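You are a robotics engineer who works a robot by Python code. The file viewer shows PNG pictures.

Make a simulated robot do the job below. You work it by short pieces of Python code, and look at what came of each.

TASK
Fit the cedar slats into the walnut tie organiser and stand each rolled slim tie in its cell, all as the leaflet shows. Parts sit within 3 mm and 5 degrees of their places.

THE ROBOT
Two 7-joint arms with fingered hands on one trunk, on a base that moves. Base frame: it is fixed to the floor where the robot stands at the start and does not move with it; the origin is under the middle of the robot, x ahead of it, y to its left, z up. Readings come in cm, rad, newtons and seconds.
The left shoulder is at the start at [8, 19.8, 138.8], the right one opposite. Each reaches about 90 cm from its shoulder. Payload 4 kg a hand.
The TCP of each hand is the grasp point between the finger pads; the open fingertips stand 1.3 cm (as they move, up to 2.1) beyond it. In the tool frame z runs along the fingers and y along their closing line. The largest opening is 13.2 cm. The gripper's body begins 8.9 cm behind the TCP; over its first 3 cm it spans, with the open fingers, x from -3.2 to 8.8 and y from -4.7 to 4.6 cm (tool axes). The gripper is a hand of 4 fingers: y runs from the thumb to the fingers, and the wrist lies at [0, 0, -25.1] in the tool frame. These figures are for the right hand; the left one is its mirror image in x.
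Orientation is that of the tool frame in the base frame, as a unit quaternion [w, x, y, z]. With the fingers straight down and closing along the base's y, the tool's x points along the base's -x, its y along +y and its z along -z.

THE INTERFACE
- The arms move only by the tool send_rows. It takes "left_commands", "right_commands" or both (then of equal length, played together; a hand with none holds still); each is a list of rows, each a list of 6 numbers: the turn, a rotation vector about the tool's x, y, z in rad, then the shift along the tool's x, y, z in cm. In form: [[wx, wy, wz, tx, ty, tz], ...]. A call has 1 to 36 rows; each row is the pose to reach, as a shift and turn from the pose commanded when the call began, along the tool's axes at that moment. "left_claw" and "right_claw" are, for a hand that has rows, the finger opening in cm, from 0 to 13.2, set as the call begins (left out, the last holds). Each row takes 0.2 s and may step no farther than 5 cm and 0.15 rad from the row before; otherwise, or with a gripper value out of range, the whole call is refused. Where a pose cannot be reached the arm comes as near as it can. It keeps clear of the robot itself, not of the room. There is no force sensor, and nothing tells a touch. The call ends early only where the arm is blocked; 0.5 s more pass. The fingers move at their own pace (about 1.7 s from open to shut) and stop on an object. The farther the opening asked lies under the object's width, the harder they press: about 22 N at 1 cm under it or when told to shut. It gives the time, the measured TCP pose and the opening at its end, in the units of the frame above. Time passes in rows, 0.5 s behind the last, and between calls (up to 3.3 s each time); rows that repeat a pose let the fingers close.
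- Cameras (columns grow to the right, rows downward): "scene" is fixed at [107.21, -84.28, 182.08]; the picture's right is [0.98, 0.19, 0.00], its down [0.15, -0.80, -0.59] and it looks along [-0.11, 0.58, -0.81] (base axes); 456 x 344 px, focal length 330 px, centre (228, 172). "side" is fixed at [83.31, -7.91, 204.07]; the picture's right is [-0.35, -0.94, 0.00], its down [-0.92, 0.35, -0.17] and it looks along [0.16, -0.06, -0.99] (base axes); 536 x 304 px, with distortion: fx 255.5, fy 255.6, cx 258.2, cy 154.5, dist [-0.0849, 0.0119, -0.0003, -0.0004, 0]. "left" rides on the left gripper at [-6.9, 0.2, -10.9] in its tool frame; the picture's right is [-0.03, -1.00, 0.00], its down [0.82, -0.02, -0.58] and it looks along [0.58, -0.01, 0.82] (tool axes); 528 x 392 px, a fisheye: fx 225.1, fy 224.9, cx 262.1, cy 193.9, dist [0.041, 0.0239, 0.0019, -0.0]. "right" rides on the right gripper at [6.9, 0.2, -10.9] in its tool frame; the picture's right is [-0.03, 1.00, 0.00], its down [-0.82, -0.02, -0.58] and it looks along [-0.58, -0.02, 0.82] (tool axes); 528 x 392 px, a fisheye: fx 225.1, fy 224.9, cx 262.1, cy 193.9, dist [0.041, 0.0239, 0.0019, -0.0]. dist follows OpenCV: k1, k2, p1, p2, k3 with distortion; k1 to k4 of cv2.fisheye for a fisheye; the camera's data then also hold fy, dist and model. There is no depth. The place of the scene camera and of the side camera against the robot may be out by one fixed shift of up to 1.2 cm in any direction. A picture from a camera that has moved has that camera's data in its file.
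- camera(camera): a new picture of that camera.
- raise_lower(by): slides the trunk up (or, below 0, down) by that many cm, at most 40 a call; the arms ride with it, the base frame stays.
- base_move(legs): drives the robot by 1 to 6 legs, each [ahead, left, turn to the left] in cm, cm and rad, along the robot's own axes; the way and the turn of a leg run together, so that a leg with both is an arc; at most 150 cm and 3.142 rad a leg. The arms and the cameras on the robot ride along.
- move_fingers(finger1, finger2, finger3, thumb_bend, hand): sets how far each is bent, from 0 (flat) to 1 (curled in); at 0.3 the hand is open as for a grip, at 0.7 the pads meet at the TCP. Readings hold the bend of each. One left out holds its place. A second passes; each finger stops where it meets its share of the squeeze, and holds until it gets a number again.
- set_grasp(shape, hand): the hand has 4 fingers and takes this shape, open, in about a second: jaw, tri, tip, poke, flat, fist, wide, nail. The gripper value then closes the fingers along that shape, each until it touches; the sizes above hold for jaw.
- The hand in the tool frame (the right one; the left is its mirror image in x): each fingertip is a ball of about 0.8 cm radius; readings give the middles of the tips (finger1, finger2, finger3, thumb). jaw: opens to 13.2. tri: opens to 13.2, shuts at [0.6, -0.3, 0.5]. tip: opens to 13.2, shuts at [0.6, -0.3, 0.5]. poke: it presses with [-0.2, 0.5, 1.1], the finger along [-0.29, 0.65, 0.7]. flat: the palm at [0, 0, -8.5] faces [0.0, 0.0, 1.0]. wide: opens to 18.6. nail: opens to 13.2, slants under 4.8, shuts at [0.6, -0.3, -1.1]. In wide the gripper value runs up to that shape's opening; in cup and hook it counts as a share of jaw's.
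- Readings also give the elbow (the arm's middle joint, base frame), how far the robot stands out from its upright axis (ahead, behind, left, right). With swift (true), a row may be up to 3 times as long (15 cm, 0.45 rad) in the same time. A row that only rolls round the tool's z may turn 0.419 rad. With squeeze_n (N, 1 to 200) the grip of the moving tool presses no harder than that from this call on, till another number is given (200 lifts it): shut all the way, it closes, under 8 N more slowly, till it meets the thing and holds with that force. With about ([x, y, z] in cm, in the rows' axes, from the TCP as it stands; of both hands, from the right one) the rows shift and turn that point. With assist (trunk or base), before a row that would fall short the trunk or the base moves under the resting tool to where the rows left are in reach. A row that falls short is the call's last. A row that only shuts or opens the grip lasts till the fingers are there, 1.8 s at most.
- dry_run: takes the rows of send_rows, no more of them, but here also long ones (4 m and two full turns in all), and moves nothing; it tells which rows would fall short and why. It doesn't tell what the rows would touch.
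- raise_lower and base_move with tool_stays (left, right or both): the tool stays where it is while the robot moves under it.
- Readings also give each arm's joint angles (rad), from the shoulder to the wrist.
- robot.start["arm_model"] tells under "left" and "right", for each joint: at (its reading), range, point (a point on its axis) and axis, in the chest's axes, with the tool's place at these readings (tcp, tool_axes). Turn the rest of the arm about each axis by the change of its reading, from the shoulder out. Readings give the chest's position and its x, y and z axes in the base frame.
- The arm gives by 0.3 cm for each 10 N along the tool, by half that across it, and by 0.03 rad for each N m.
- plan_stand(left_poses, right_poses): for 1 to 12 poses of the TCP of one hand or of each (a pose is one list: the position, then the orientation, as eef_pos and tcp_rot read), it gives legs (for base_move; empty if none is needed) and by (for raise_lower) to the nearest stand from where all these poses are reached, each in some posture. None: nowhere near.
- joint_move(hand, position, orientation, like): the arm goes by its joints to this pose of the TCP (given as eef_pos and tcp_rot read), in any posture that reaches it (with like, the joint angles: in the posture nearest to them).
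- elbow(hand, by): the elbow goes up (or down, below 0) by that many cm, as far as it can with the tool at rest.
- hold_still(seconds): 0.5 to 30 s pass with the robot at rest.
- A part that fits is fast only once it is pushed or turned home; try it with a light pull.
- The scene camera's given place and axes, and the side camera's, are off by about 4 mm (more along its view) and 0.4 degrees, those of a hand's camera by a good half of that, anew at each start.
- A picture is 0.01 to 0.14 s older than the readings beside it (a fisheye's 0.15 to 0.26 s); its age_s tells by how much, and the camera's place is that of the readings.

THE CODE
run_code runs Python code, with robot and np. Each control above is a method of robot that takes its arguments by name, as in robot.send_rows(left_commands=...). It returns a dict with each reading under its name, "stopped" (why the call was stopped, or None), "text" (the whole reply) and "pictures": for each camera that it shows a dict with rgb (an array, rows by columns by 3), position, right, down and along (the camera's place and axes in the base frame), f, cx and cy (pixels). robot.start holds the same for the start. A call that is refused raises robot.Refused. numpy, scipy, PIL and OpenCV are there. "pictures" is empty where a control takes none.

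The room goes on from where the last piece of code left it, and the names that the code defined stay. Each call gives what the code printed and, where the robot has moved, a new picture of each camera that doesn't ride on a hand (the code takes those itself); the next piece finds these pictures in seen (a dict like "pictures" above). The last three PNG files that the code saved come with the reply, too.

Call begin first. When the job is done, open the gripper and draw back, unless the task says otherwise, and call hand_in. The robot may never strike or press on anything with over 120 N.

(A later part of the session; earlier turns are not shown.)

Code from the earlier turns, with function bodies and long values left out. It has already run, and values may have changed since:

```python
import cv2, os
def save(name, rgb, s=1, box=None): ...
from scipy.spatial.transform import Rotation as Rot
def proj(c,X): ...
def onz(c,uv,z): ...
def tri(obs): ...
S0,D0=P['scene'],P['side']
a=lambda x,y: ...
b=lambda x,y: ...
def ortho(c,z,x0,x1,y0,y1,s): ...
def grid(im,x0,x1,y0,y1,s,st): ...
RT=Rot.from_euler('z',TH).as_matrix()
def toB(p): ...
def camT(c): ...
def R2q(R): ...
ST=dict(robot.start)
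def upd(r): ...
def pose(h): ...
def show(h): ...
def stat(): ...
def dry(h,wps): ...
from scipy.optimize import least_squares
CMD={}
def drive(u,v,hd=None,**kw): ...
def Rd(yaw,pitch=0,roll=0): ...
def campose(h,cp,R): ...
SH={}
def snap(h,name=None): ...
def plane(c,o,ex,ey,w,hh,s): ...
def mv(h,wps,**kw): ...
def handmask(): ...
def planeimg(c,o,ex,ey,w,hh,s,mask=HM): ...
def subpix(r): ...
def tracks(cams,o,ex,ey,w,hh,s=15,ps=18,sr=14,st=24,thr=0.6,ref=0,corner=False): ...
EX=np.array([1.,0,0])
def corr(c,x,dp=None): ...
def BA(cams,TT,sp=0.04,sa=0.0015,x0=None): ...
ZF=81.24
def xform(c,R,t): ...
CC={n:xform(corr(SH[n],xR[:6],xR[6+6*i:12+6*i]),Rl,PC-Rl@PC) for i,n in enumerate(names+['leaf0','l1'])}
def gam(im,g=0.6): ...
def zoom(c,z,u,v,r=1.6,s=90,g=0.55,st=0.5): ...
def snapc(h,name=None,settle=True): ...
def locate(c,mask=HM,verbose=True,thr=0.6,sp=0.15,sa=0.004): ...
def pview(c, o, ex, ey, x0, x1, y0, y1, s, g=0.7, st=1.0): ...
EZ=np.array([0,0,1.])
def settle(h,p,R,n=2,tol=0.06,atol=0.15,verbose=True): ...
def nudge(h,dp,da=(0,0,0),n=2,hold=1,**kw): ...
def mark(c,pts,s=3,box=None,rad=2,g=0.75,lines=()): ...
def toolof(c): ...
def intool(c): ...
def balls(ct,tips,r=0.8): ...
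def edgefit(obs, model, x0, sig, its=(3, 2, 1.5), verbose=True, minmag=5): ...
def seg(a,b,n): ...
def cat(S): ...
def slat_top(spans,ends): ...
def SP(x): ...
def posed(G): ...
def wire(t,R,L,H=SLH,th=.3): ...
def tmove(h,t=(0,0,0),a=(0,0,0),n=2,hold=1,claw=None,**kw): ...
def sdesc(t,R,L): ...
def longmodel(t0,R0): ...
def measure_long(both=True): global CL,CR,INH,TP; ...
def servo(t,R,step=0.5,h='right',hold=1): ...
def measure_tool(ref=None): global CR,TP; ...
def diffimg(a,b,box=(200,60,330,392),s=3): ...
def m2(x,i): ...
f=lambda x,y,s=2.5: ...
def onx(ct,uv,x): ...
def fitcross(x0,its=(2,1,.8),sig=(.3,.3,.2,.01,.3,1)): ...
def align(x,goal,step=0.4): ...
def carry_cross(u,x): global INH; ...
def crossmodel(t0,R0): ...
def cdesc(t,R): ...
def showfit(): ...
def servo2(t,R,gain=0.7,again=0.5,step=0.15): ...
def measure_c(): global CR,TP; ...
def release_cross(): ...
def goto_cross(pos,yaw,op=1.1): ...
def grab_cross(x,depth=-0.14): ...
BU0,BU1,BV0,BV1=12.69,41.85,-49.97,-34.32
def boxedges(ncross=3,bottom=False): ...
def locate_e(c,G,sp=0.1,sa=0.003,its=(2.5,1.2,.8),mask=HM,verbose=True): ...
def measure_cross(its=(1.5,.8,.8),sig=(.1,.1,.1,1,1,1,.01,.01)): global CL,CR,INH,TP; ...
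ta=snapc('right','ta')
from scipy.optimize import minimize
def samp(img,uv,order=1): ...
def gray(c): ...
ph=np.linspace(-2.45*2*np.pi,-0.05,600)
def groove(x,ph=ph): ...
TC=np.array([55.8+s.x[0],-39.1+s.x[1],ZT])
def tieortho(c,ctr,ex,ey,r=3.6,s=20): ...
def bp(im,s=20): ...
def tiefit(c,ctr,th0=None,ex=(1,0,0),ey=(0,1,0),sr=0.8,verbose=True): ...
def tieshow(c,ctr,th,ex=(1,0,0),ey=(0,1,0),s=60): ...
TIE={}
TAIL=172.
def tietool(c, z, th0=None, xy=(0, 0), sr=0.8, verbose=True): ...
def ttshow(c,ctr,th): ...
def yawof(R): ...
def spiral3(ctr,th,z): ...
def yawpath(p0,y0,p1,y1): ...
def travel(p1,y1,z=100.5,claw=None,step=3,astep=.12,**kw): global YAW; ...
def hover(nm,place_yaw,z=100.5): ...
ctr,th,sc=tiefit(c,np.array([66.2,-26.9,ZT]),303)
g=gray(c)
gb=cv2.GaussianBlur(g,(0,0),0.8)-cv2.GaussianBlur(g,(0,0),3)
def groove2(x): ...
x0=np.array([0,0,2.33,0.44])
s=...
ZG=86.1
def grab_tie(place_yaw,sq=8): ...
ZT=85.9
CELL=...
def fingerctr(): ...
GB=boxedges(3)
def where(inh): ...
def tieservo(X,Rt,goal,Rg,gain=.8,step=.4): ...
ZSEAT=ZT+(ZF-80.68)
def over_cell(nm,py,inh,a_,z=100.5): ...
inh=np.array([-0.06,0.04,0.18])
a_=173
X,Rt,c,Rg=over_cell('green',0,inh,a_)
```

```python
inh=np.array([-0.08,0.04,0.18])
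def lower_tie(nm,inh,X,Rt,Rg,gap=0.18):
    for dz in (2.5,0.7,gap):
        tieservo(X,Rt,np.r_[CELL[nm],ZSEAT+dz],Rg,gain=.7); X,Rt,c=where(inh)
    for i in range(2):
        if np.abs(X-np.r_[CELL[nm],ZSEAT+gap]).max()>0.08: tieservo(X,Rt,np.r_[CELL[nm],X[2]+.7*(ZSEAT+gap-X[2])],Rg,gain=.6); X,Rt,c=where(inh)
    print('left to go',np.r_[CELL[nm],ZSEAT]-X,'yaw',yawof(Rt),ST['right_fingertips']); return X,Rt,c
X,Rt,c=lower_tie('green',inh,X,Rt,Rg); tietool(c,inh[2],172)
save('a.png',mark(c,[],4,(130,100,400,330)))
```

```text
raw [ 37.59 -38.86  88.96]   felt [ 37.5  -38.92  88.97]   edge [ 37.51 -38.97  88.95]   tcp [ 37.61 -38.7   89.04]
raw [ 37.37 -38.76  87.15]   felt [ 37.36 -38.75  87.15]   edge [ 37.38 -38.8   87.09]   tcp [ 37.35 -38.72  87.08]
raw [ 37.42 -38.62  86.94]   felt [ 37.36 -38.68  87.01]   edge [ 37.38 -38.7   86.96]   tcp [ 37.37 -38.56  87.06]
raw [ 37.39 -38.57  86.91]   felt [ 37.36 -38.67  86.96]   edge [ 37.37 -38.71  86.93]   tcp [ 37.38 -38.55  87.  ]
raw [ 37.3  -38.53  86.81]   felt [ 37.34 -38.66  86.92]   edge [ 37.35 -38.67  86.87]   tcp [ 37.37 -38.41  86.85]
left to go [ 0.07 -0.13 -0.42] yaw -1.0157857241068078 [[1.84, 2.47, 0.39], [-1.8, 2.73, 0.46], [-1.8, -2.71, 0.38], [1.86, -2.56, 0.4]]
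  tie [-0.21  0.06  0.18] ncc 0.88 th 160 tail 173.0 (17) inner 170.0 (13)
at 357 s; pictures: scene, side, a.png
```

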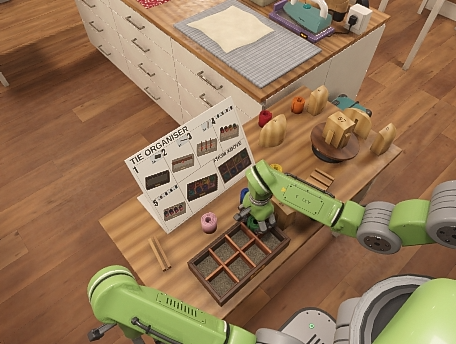

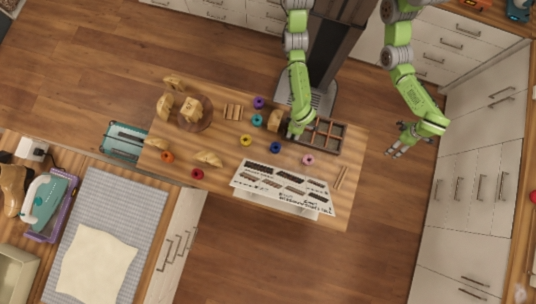

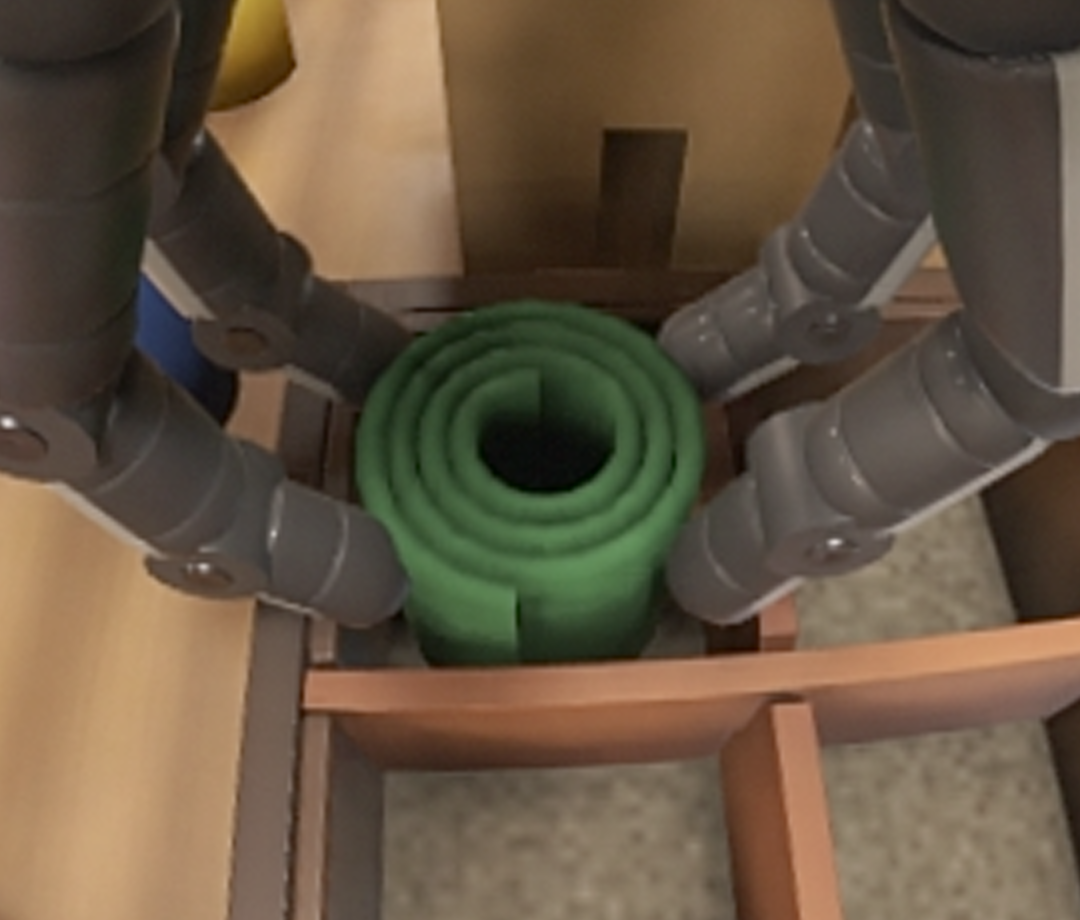

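```python
tmove('right',(0,0,-0.45),n=2); X,Rt,c=where(inh); print(ST['right_fingertips']); tietool(c,inh[2],172)
l1=locate(SH['L1'],sp=.3,sa=.006,verbose=False); l0=locate(SH['L0'],sp=.3,sa=.006,verbose=False)
print('box bottom corner',tri([(l1,f(631,805)),(l0,f(659,545))]))
save('a.png',np.vstack([pview(l1,[0,BV0,0],EX,EZ,11,27,79,87,70,g=.7,st=.5),pview(l1,[BU0,0,0],[0,-1,0],EZ,35,51,79,87,70,g=.7,st=.5)]))
```

```text
raw [ 37.32 -38.59  86.85]   felt [ 37.35 -38.73  86.98]   edge [ 37.35 -38.69  86.98]   tcp [ 37.38 -38.46  86.9 ]
[[1.85, 2.6, 0.33], [-1.8, 2.73, 0.46], [-1.8, -2.71, 0.38], [1.92, -2.54, 0.37]]
  tie [-0.17  0.11  0.18] ncc 0.90 th 160 tail 173.5 (18) inner 170.5 (20)
box bottom corner (array([ 12.68, -50.06,  80.66]), [0.0013635643614990408, 0.001363564361490644])
at 359 s; pictures: scene, side, a.png
```

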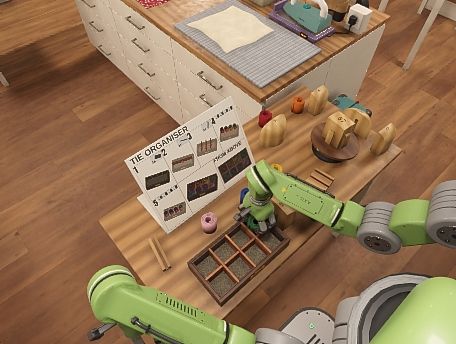

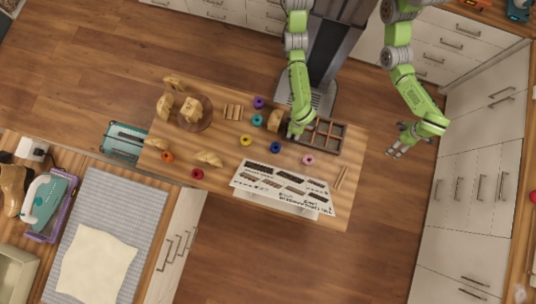

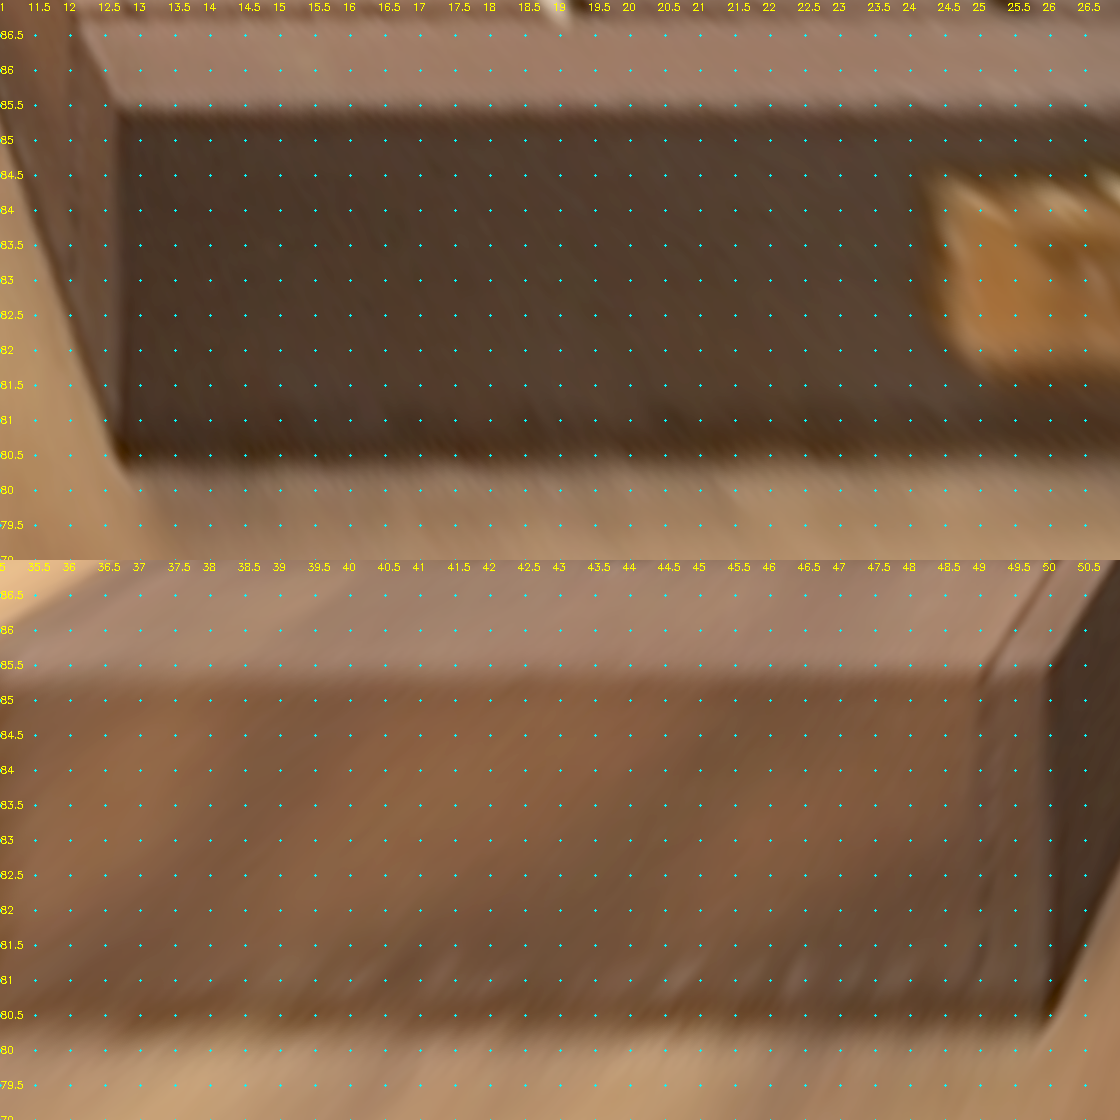

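```python
tmove('right',(0,0,-0.35),n=2); X,Rt,c=where(inh); print(ST['right_fingertips']); tietool(c,inh[2],172)
w=campose('left',[6,-40,95],Rd(180,-32)); print(w[0]); dry('left',[w])
mv('left',[(np.array([5,-42,96]),Rd(180,-20)),w],step=2)
CL=locate_e(snapc('left'),GB); pt,Rt_=toolof(c)
save('a.png',pview(CL,[35.6,0,0],[0,-1,0],EZ,31,47,83,93,90,st=.5))
```

```text
raw [ 37.35 -38.73  86.99]   felt [ 37.45 -38.84  87.01]   edge [ 37.47 -38.87  86.95]   tcp [ 37.53 -38.61  87.06]
[[1.89, 2.61, 0.56], [-1.77, 2.72, 0.53], [-1.8, -2.7, 0.44], [1.76, -2.57, 0.5]]
  tie [-0.13  0.09  0.18] ncc 0.88 th 166 tail 173.5 (23) inner 170.5 (19)
[ 17.63 -39.8   89.41]
left hand would fall short: row 1 (row 1: joint 5 at its end (1 is at the shoulder); short by 0.7 cm and 0.017 rad; another posture of the arm reaches the last pose; with assist the robot looks for a place from which the rows are in reach)
left fingertips at the last pose, as now bent (base frame): [[101.3, -56.6, 87.8], [103.2, -54.2, 89.7], [91.5, -45.1, 89.7], [89.6, -47.5, 87.9]]
left at [ 17.05 -39.89  89.74] err [-0.57 -0.09  0.33] aerr [ 0.31  0.46 -0.09] open 13.16
  fit n 258 med px 0.16 x [-0.016, 0.145, -0.101, 0.098, -0.041, 0.136]
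at 365 s; pictures: scene, side, a.png
```

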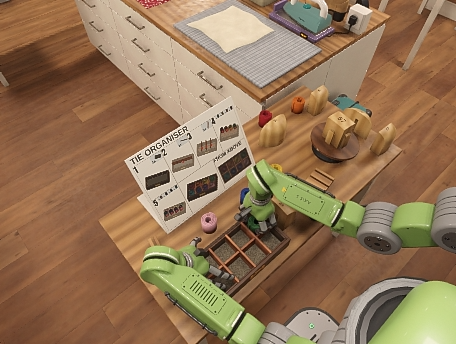

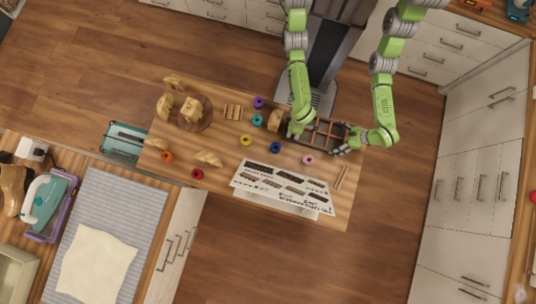

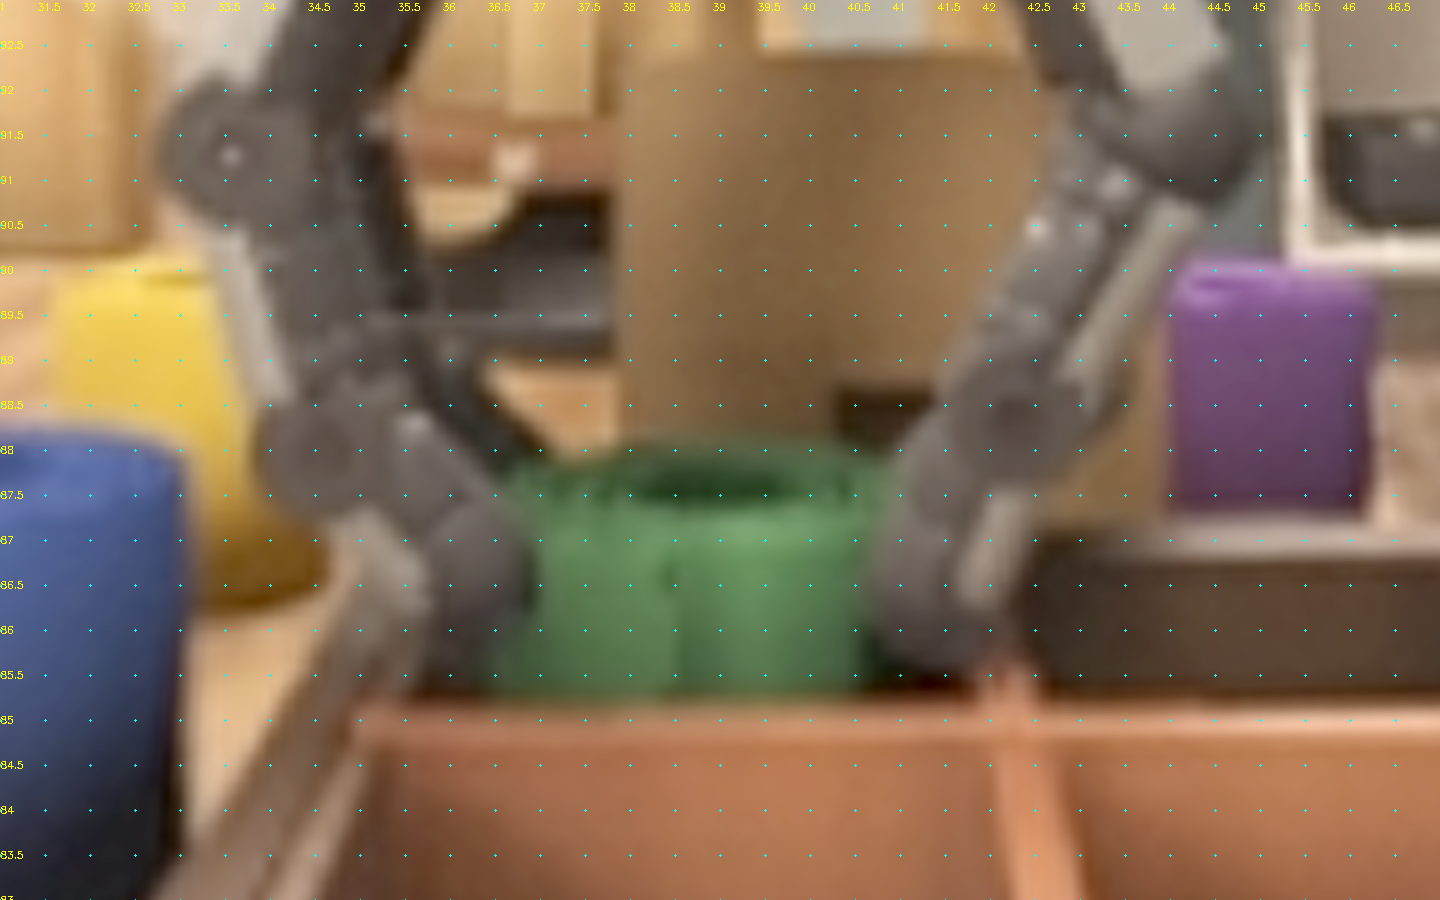

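```python
mv('left',[(np.array([5,-42,96]),Rd(180,-20)),(np.array([-6,-44,99]),Rd(170))],step=2)
X,Rt,c=where(inh); tieservo(X,Rt,np.r_[CELL['green'],X[2]+0.06],Rg,gain=.6); X,Rt,c=where(inh)
def release_tie(nm):
    tmove('right',n=1,hold=3,claw=4.7); c=snapc('right'); print('open',ST['right_opening'])
    tmove('right',(0,0,-2.6),n=5); return c
def bestcam(c):
    k=locate(c,verbose=False,sp=.1,sa=.002); e=locate_e(c,GB,sp=.1,sa=.002,verbose=False); return (k if k is not c else None),e
def check(nm,c):
    k,e=bestcam(c); ims=[]
    for cc,lab in((k,'felt'),(e,'edge')):
        if cc is None: continue
        ctr,th,sc=tiefit(cc,np.r_[CELL[nm],86.72],TAIL,verbose=False); print(nm,lab,'off (mm)',np.round((ctr[:2]-CELL[nm])*10,1),'tail',round(th,1),'ncc %.2f'%sc); ims.append(tieshow(cc,ctr,th))
    return ims[0]
c0=release_tie('green'); i0=check('green',c0)
tmove('right',(-1,0,-7),n=4); tmove('right',(-5,0,0),n=3); c=snapc('right'); i1=check('green',c)
save('a.png',np.hstack([i0,i1])); save('b.png',mark(c,[],2.5))
```

```text
left at [ -6.21 -43.94  99.19] err [-0.21  0.06  0.19] aerr [-0.16 -0.04 -0.1 ] open 13.16
raw [ 37.37 -38.92  86.96]   felt [ 37.42 -38.86  86.97]   edge [ 37.45 -38.89  86.88]   tcp [ 37.54 -38.65  86.91]
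raw [ 37.36 -38.87  86.97]   felt [ 37.41 -38.81  86.98]   edge [ 37.44 -38.85  86.89]   tcp [ 37.53 -38.61  86.92]
open 4.6
green felt off (mm) [ 2.9 -0. ] tail 173.0 ncc 0.73
green edge off (mm) [2.6 0.3] tail 172.5 ncc 0.81
green felt off (mm) [-0.1 -0.1] tail 174.0 ncc 0.90
green edge off (mm) [-0.1 -0.5] tail 173.5 ncc 0.93
at 378 s; pictures: scene, side, a.png, b.png
```

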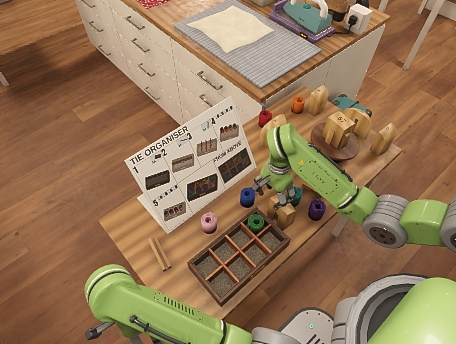

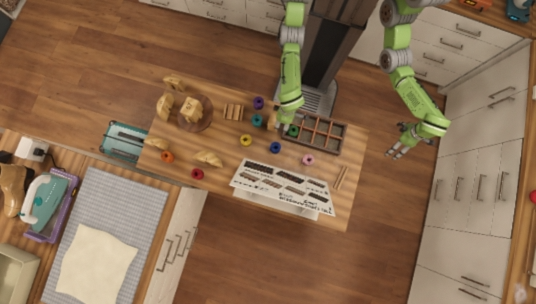

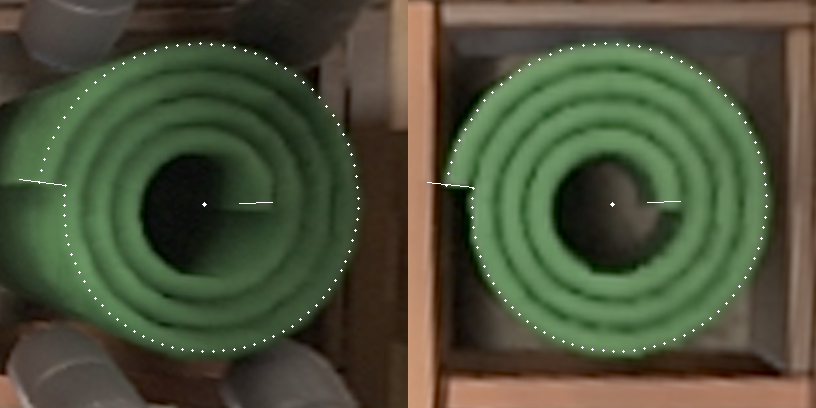

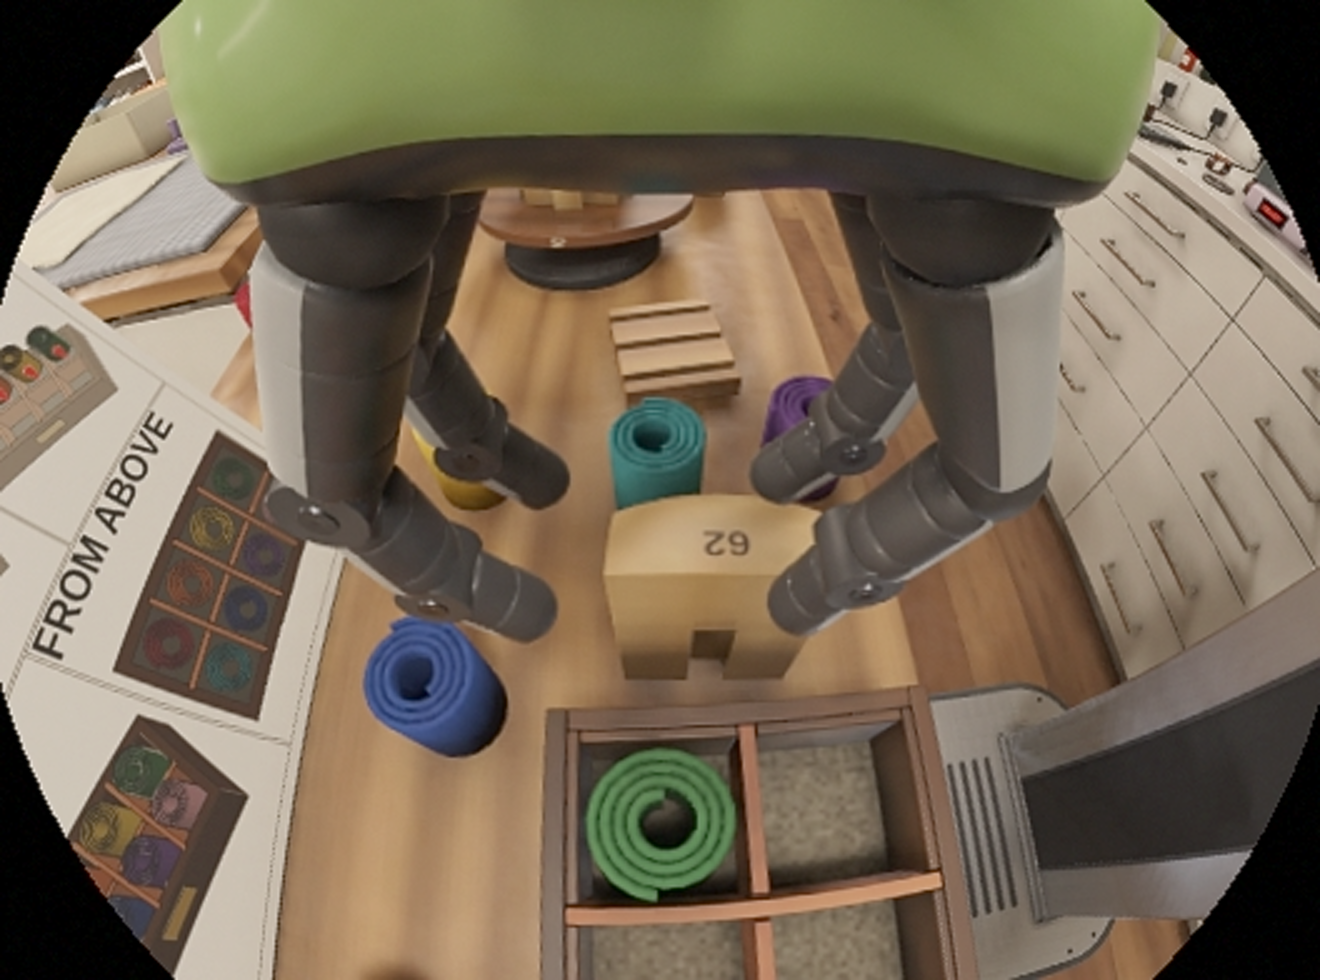

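```python
SH['gtop']=c
mv('right',[(np.array([33,-38.75,97]),Rd(0)),(np.array([33,-38.75,93]),Rd(0,-5))],fromcmd=True); SH['gob']=snapc('right')
ob=[]
for k in(SH['gtop'],SH['gob'],c0):
    k=locate(k,verbose=False); ctr,th,sc=tiefit(k,np.r_[CELL['green'],87.0],TAIL); ob.append((k,proj(k,ctr)[0]))
print('green top',tri(ob[:2]),tri([ob[0],ob[2]]))
print('leaflet foot',tri([(SH['gr'],f(726,507,3)),(SH['c3'],f(350,688)),(SH['c1'],f(550,335)),(SH['tb'],f(211,680))]))
# table plane by photo consistency near the teal roll
vs=[SH[n] for n in('c1','c2','c3','ta','tb','tc')]
print('table edge',[ (z,np.round([onz(k,[uv],z)[0][1] for k,uv in ((SH['c1'],f(720,868)),(SH['c3'],f(978,760)),(SH['tb'],f(1014,800)),(locate(SH['L1'],verbose=False),f(700,840)))],2)) for z in(80.1,80.4,80.7)])
pk=CC['k2']; ctr,th=TIE['pink']
save('a.png',np.hstack([mark(k,np.vstack([spiral3(ctr,th,z) for z in(85.95,zz)]),8,(int(u)-30,int(v)-35,int(u)+30,int(v)+35),rad=1) for k in (l1,) for u,v in [np.array([527,391])-proj(k,ctr-[0,0,2.7])[0]] for zz in(80.2,)]+
  [mark(k,np.vstack([spiral3(ctr,th,z) for z in(85.95,zz)]),8,(int(u)-30,int(v)-35,int(u)+30,int(v)+35),rad=1) for k in (CC['b3'],) for u,v in [np.array([527,391])-proj(k,ctr-[0,0,2.7])[0]] for zz in(80.2,)]+
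  [mark(k,np.vstack([spiral3(ctr,th,z) for z in(85.95,zz)]),8,(int(u)-30,int(v)-35,int(u)+30,int(v)+35),rad=1) for k in (CC['b10'],) for u,v in [np.array([527,391])-proj(k,ctr-[0,0,2.7])[0]] for zz in(80.2,)]))
ob=[]
for n in('b1','b2','b6','b8','b9','b10','k2'):
    k=CC[n]; cc,th_,sc=tiefit(k,ctr,th,verbose=False); ob.append((k,proj(k,cc)[0]))
print('pink top',tri(ob))
save('b.png',mark(SH['gob'],[],3))
```

```text
right at [ 33.08 -38.9   93.04] err [ 0.08 -0.15  0.04] aerr [-0.41  0.17 -0.28] open 4.67
  tie [ 37.38 -38.77  87.  ] ncc 0.93 th 172.0 tail 174.0 (49) inner 168.5 (34)
  tie [ 37.5  -38.74  87.  ] ncc 0.89 th 166.0 tail 173.5 (14) inner 166.0 (12)
  tie [ 37.52 -38.77  87.  ] ncc 0.90 th 160.0 tail 173.0 (14) inner 169.0 (14)
green top (array([ 37.37, -38.75,  87.23]), [0.015937844477594654, 0.015937844477575798]) (array([ 37.37, -38.76,  87.23]), [0.0032445111546885825, 0.0032445111546932875])
leaflet foot (array([ 56.47, -19.84,  80.18]), [0.08743120581673933, 0.013411261761844744, 0.08716151964353691, 0.12935749469272692])
table edge [(80.1, array([-52.48, -52.08, -52.21, -52.81])), (80.4, array([-52.43, -51.9 , -52.02, -52.9 ])), (80.7, array([-52.38, -51.73, -51.82, -53.  ]))]
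pink top (array([ 26.59, -27.52,  85.97]), [0.007184712964230168, 0.009208886933839887, 0.004217111715442418, 0.006998649486086652, 0.011632453259046268, 0.013022252757792077, 0.015100151121981119])
at 380 s; pictures: scene, side, a.png, b.png
```

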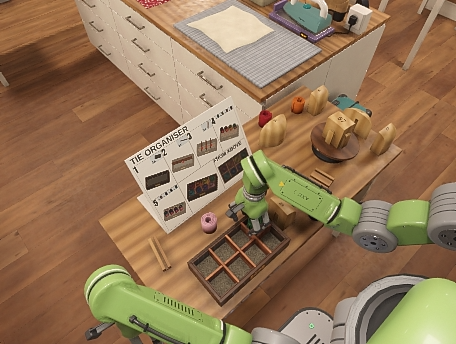

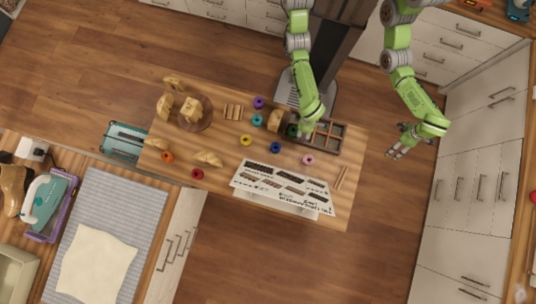

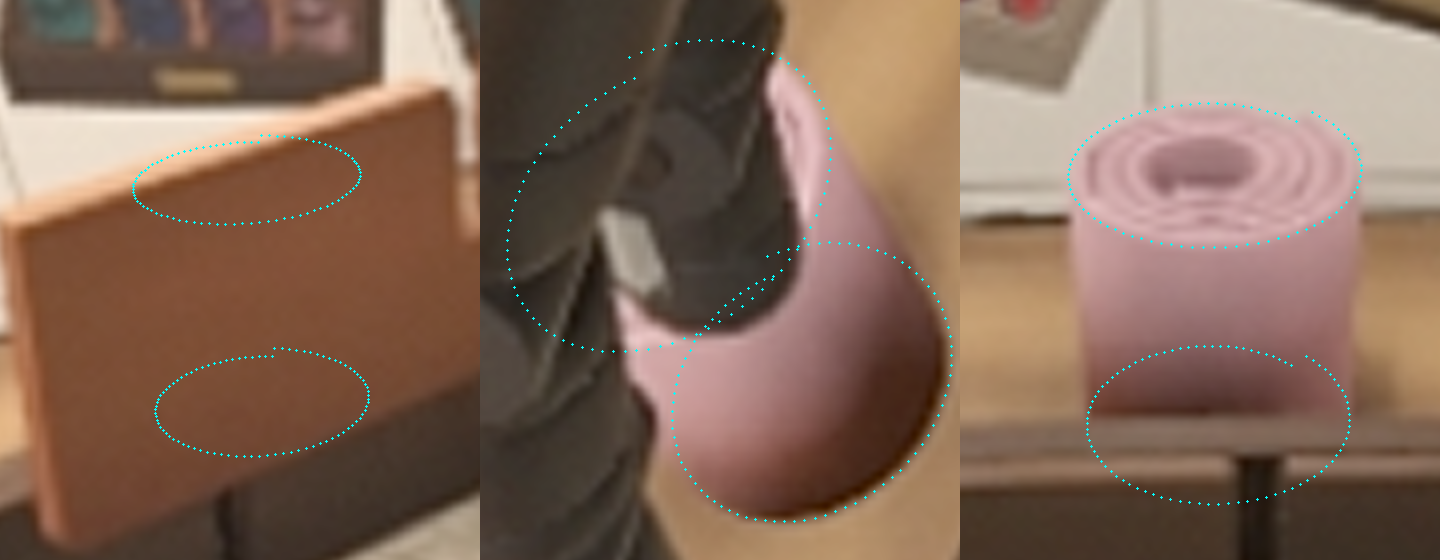

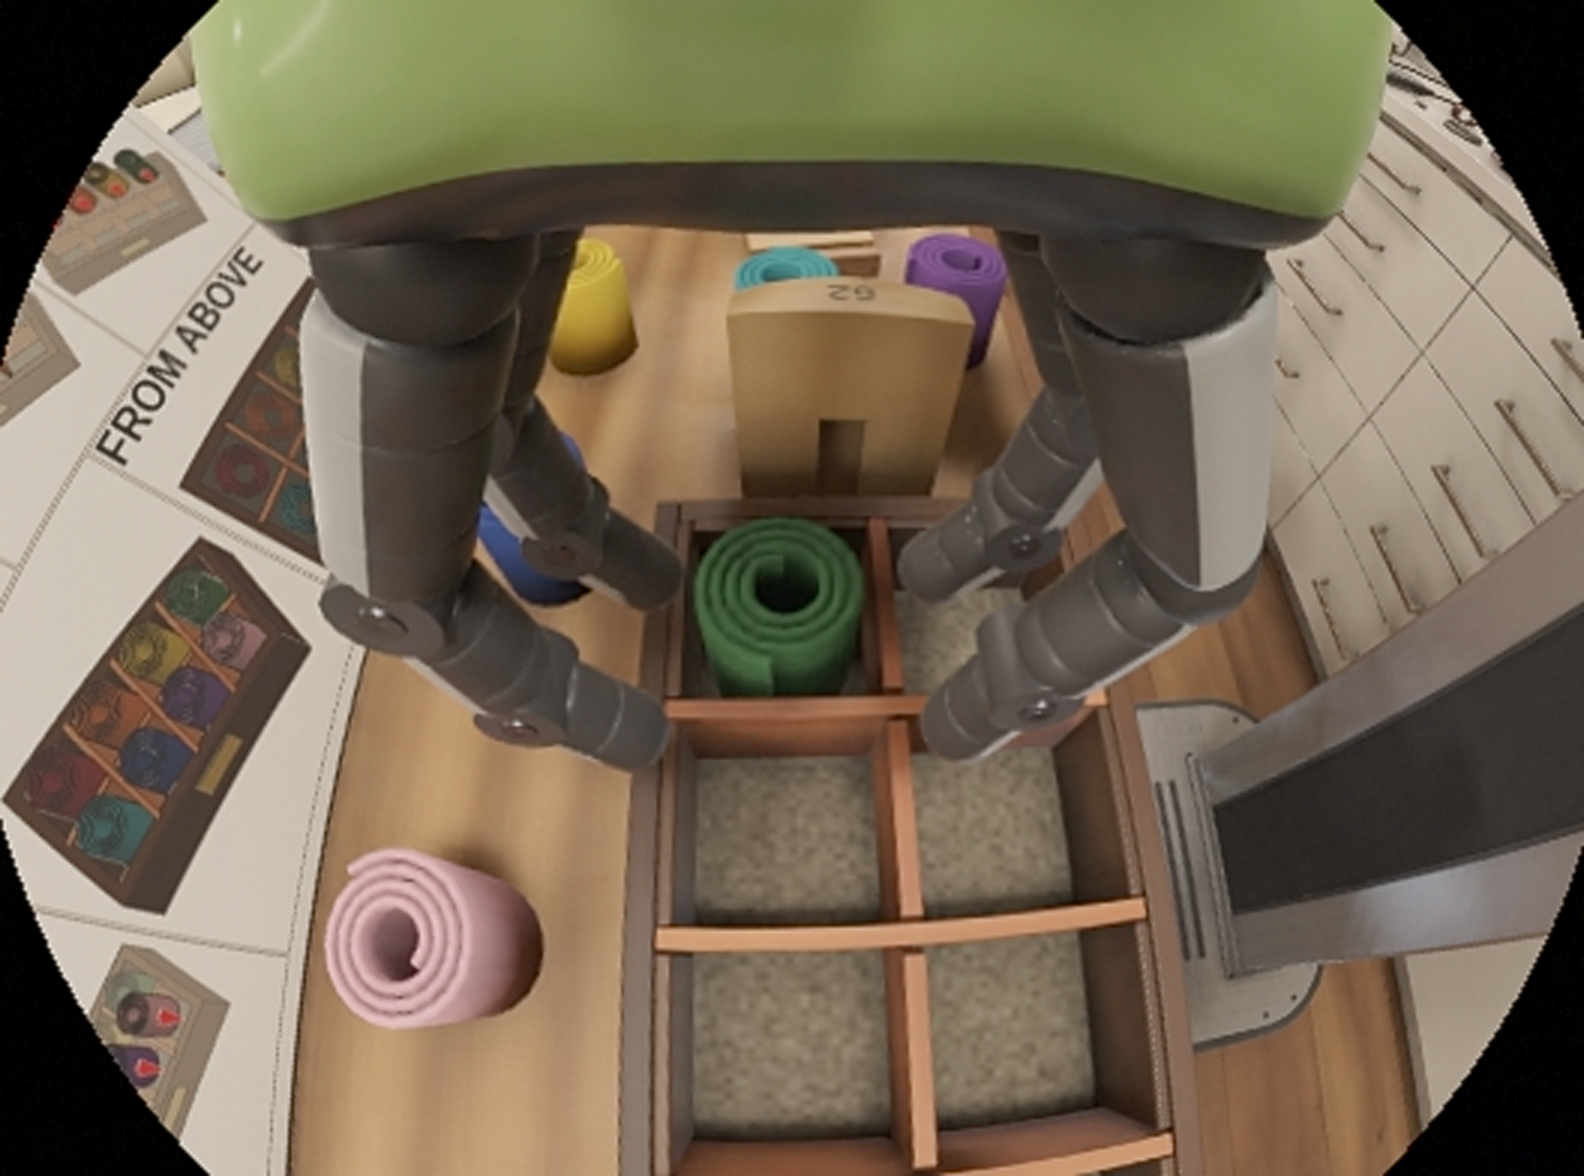

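```python
ZT=85.95; ZG=86.17; ZSEAT=ZT+1.12; ZIN=87.12
def check(nm,c):
    k,e=bestcam(c); ims=[]
    for cc,lab in((k,'felt'),(e,'edge')):
        if cc is None: continue
        ctr,th,sc=tiefit(cc,np.r_[CELL[nm],ZIN],TAIL,verbose=False); print(nm,lab,'off (mm)',np.round((ctr[:2]-CELL[nm])*10,1),'tail',round(th,1),'ncc %.2f'%sc); ims.append(tieshow(cc,ctr,th))
    return ims[0]
YAW=0.; CMD['right']=(toolof(SH['gob'])[0],Rd(0,-5))
mv('right',(np.array([33,-38.75,97]),Rd(0)),fromcmd=True)
c,t,a_=hover('yellow',0,z=98)
t,a_,cin=grab_tie(0); print(fingerctr())
```

```text
right at [ 32.99 -38.62  97.05] err [-0.01  0.13  0.05] aerr [-0.1   0.05 -0.09] open 4.67
pick yaw 95.0
right at [ 58.04 -27.61  89.46] err [ 0.11  0.26 -0.04] aerr [-0.26  0.02  0.07] open 5.11
  tie [0.24 0.   3.72] ncc 0.93 th 172.0 tail 171.5 (36) inner 171.0 (39)
open 5.11 world [ 57.93 -27.81  85.95] 266.4378743064577
  tie [ 0.21 -0.02  3.71] ncc 0.92 th 172.0 tail 172.0 (37) inner 171.5 (40)
  tie [-0.2   0.15  1.62] ncc 0.87 th 172.0 tail 171.5 (32) inner 171.0 (50)
z 86.20570076650056 85.99999999999999
  tie [-0.01 -0.04  0.15] ncc 0.85 th 172.0 tail 171.5 (36) inner 171.5 (49)
3.78 [[1.73, 2.59, 0.45], [-1.76, 2.69, 0.49], [-1.84, -2.71, 0.46], [1.78, -2.62, 0.42]]
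  tie [-0.05  0.08  0.15] ncc 0.83 th 172.0 tail 170.5 (39) inner 170.0 (49)
3.78 [[1.73, 2.59, 0.45], [-1.76, 2.69, 0.49], [-1.84, -2.71, 0.46], [1.78, -2.62, 0.42]]
  tie [-0.05  0.07  0.15] ncc 0.83 th 166.0 tail 170.5 (43) inner 170.0 (50)
[-0.09 -0.03  3.19]
at 395 s; pictures: scene, side, a.png, b.png
```

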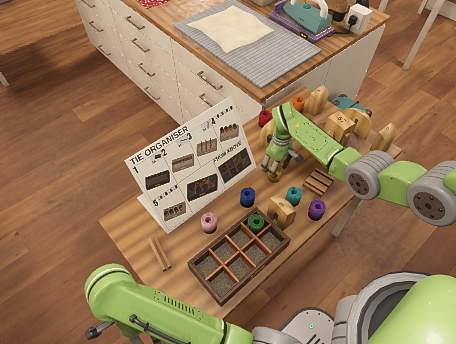

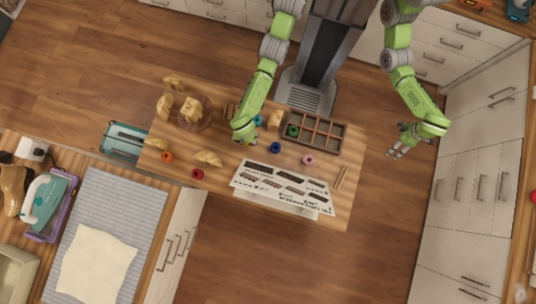

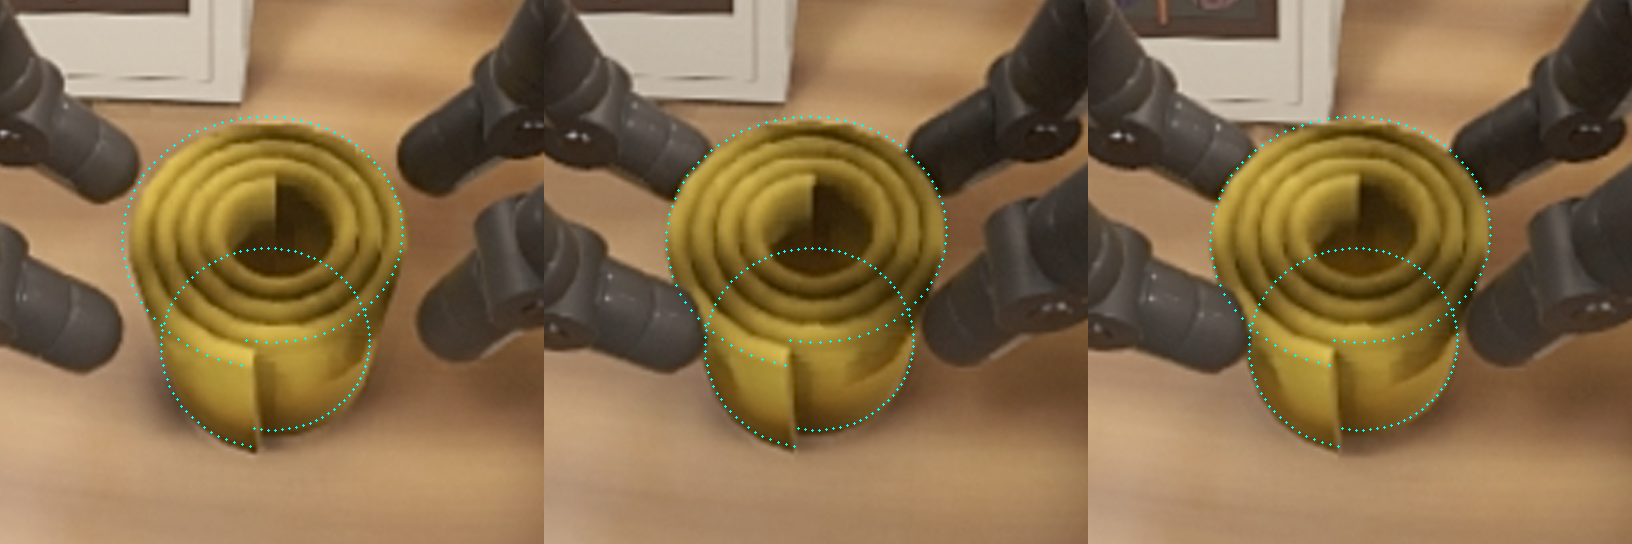

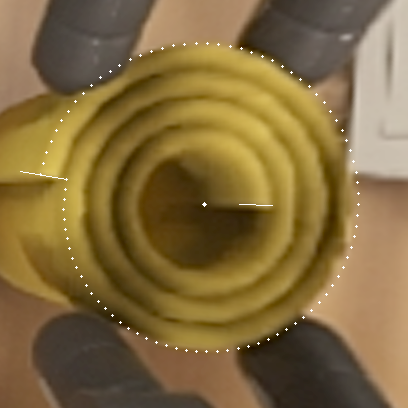

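```python
def inhand(t):
    fc=fingerctr(); return np.array([.5*(t[0]+fc[0]),.5*(t[1]+fc[1]),t[2]])
def lower_tie(nm,inh,X,Rt,Rg,gap=0.08):
    for dz in (2.4,0.6,0.25):
        tieservo(X,Rt,np.r_[CELL[nm],ZSEAT+dz],Rg,gain=.7); X,Rt,c=where(inh)
    if np.abs(X[:2]-CELL[nm]).max()>0.09: tieservo(X,Rt,np.r_[CELL[nm],X[2]],Rg,gain=.6); X,Rt,c=where(inh)
    tieservo(X,Rt,np.r_[CELL[nm],ZSEAT+gap-0.04],Rg,gain=.5); X,Rt,c=where(inh)
    print('left to go',np.r_[CELL[nm],ZSEAT]-X,'yaw',yawof(Rt),ST['right_fingertips']); return X,Rt,c
def release_tie(nm,op=4.55):
    tmove('right',n=1,hold=2,claw=op); print('open',ST['right_opening'])
    tmove('right',(0,0,-2.6),n=5); tmove('right',(0,0,-6),n=3); tmove('right',(-6,0,0),n=3); return snapc('right')
inh=inhand(t); print(inh)
X,Rt,c,Rg=over_cell('yellow',0,inh,a_,z=101); tietool(c,inh[2],172)
X,Rt,c=lower_tie('yellow',inh,X,Rt,Rg); tietool(c,inh[2],172)
save('a.png',mark(c,[],4,(130,100,400,330)))
```

```text
[-0.07  0.02  0.15]
right at [ 30.75 -38.59  92.29] err [0.18 0.18 0.09] aerr [-0.05  0.15  0.2 ] open 3.75
raw [ 30.71 -38.71  92.07]   felt [ 30.72 -38.83  92.13]   edge [ 30.67 -38.87  92.02]   tcp [ 30.81 -38.58  92.14]
raw [ 30.74 -38.71  91.95]   felt [ 30.7  -38.77  92.  ]   edge [ 30.63 -38.81  91.89]   tcp [ 30.69 -38.53  91.95]
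goal [ 30.65 -38.76] now [ 30.68 -38.75  91.97] yaw 1.1942509860346116
  tie [-0.03  0.13  0.15] ncc 0.86 th 172 tail 170.5 (28) inner 167.5 (31)
raw [ 30.62 -38.79  89.51]   felt [ 30.65 -38.82  89.49]   edge [ 30.6  -38.83  89.41]   tcp [ 30.68 -38.53  89.5 ]
raw [ 30.63 -38.67  87.8 ]   felt [ 30.72 -38.81  87.82]   edge [ 30.68 -38.83  87.73]   tcp [ 30.87 -38.62  87.75]
raw [ 30.76 -38.66  87.15]   felt [ 30.64 -38.78  87.24]   edge [ 30.61 -38.77  87.15]   tcp [ 30.78 -38.6   87.25]
raw [ 30.55 -38.63  87.06]   felt [ 30.61 -38.8   87.16]   edge [ 30.57 -38.8   87.08]   tcp [ 30.7  -38.63  87.26]
left to go [ 0.04  0.01 -0.08] yaw 1.6541535654225061 [[1.84, 2.61, 0.37], [-1.76, 2.69, 0.49], [-1.86, -2.6, 0.4], [1.83, -2.65, 0.5]]
  tie [-0.03  0.11  0.15] ncc 0.87 th 166 tail 170.0 (29) inner 168.0 (32)
at 413 s; pictures: scene, side, a.png
```

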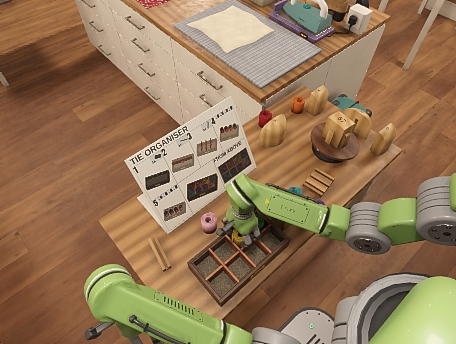

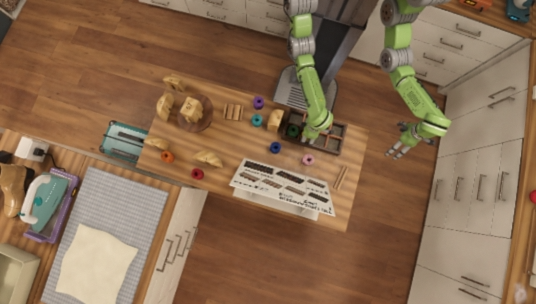

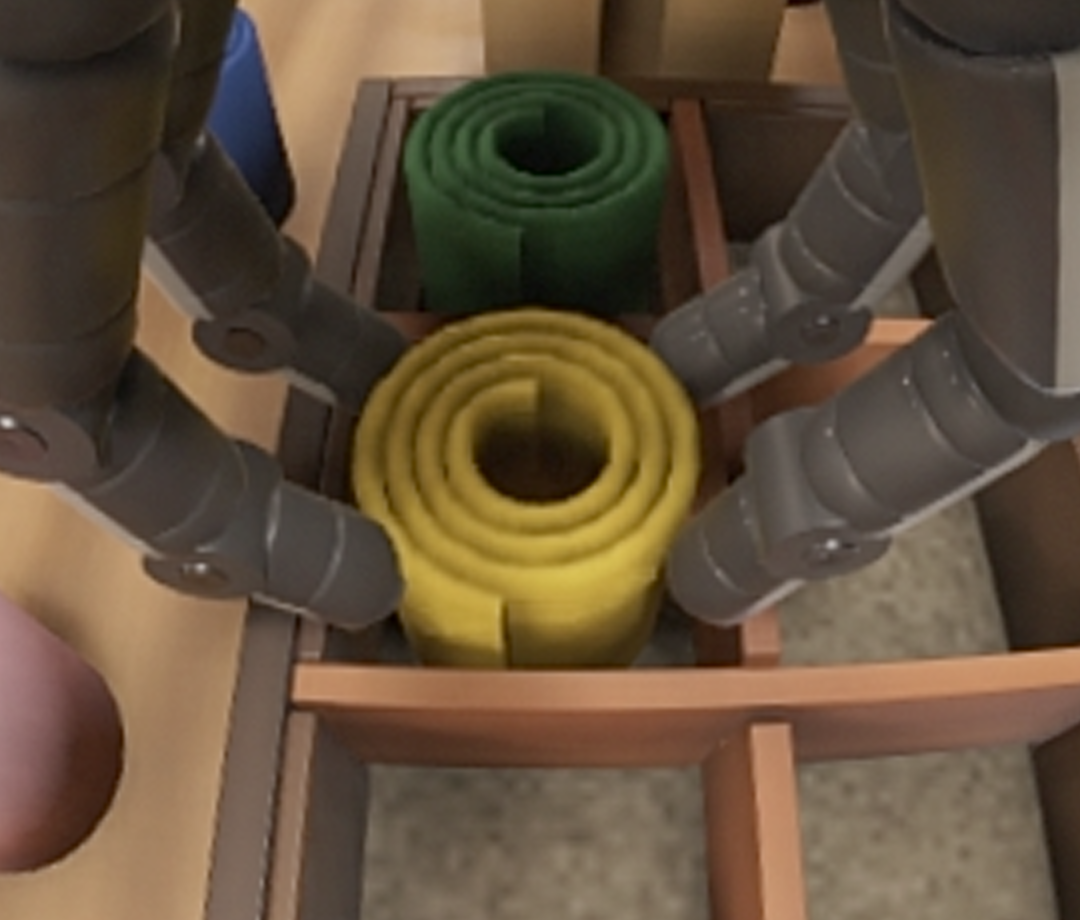

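```python
c=release_tie('yellow'); save('a.png',np.hstack([check('yellow',c),check('green',c)]))
mv('right',(np.array([40,-42,102]),Rd(0)),fromcmd=True); mv('right',(np.array([50,-40,103]),Rd(90)),fromcmd=True); YAW=90
wl=[(np.array([-18,-60,100]),Rd(190)),(np.array([-29,-80,101]),Rd(220))]; dry('left',wl); mv('left',wl,claw=3)
for p in([74.7,-5.4,86],[90.7,-9.2,86]):
    print(robot.plan_stand(right_poses=[list(toB(p))+R2q(RT@Rd(90)),list(toB(np.array(p)+[0,0,15]))+R2q(RT@Rd(90))])['text'])
stat()
```

```text
open 4.52
yellow felt off (mm) [-0.9  0.8] tail 172.0 ncc 0.92
yellow edge off (mm) [-1.2  0.6] tail 172.5 ncc 0.92
green felt off (mm) [-0.2 -0. ] tail 173.0 ncc 0.91
green edge off (mm) [-0.6 -0.2] tail 173.0 ncc 0.91
right at [ 40.38 -41.88 102.14] err [0.38 0.12 0.14] aerr [-0.1  -0.21  0.01] open 4.58
right at [ 50.1 -39.9 103.1] err [0.1 0.1 0.1] aerr [-0.18 -0.18 -0.  ] open 4.58
every row is in reach
left fingertips at the last pose, as now bent (base frame): [[107.0, -114.0, 99.9], [106.9, -110.4, 99.9], [92.1, -111.0, 100.0], [92.2, -114.6, 100.1]]
left at [-29.02 -80.   100.51] err [-0.02  0.   -0.49] aerr [ 0.1  -0.13 -0.03] open 3.01
legs: [[30.0, -7.5, 0.0]]
by: -10.0
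legs: [[30.0, -15.0, 0.0]]
by: -10.0
left p [-29.02 -80.   100.51] ypr [-140.03    0.16    0.  ] open 3.01 q [ 1.63 -0.15  0.96  1.13  2.13  2.54 -1.95] t 426.7
right p [ 50.05 -39.88 103.17] ypr [89.89  0.14 -0.29] open 4.58 q [-0.07 -0.47  1.43  0.94  2.19  2.45  0.68] t 426.7
base [ 32.67 -86.  ] 89.74 out [52.4, 27.5, 69.5, 27.5] chest z 143.3
at 427 s; pictures: scene, side, a.png
```

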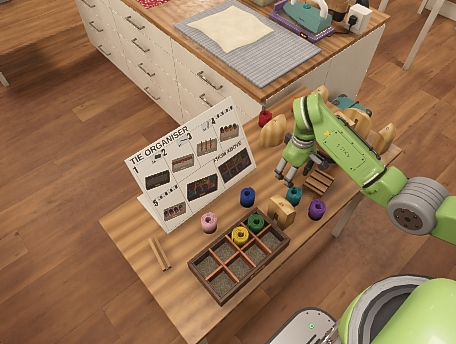

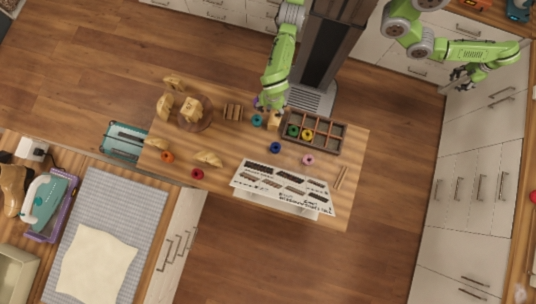

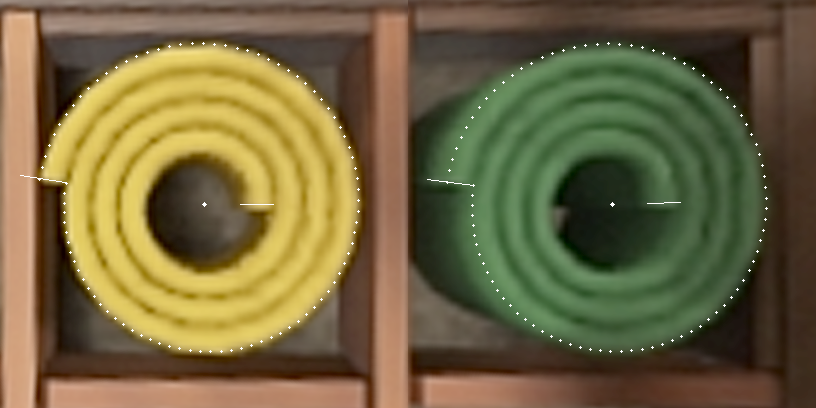

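```python
S0T,D0T=camT(S0),camT(D0)
for k,(u,v) in dict(block57=(a(1006,196),b(345,232)),front57=(a(741,203),b(432,495)),back=(a(915,81),b(160,405)),right1=(a(1190,236),b(258,99)),p62=(a(765,537),b(792,282)),teal=(a(818,488),b(685,299)),red=(a(707,172),b(380,570)),orange=(a(838,119),b(230,477)),isl=(a(690,123),b(303,635))).items(): print(k,*tri([(S0T,u),(D0T,v)]))
B=(40,115,-56,12,16); save('a.png',grid(ortho(D0T,88,*B),*B,5))
```

```text
block57 [ 84.69 -32.15  97.78] [0.3482269018535975, 0.3482269018535996]
front57 [ 71.38 -13.    91.19] [0.16405672529884596, 0.16405672529883256]
back [ 97.57 -13.17  91.74] [0.6100605846512667, 0.6100605846512385]
right1 [ 99.84 -44.08  91.53] [0.39665913917057033, 0.3966591391705813]
p62 [ 45.68 -40.69  92.73] [0.6266641232871405, 0.6266641232871484]
teal [ 55.38 -38.3   86.85] [0.2660319120016975, 0.26603191200169524]
red [74.71 -5.4  87.6 ] [0.023752760996435286, 0.02375276099642024]
orange [90.77 -9.21 87.84] [0.3494329754120797, 0.3494329754120654]
isl [80.19  2.4  85.63] [0.026320107602020328, 0.026320107602025376]
at 427 s; pictures: a.png
```

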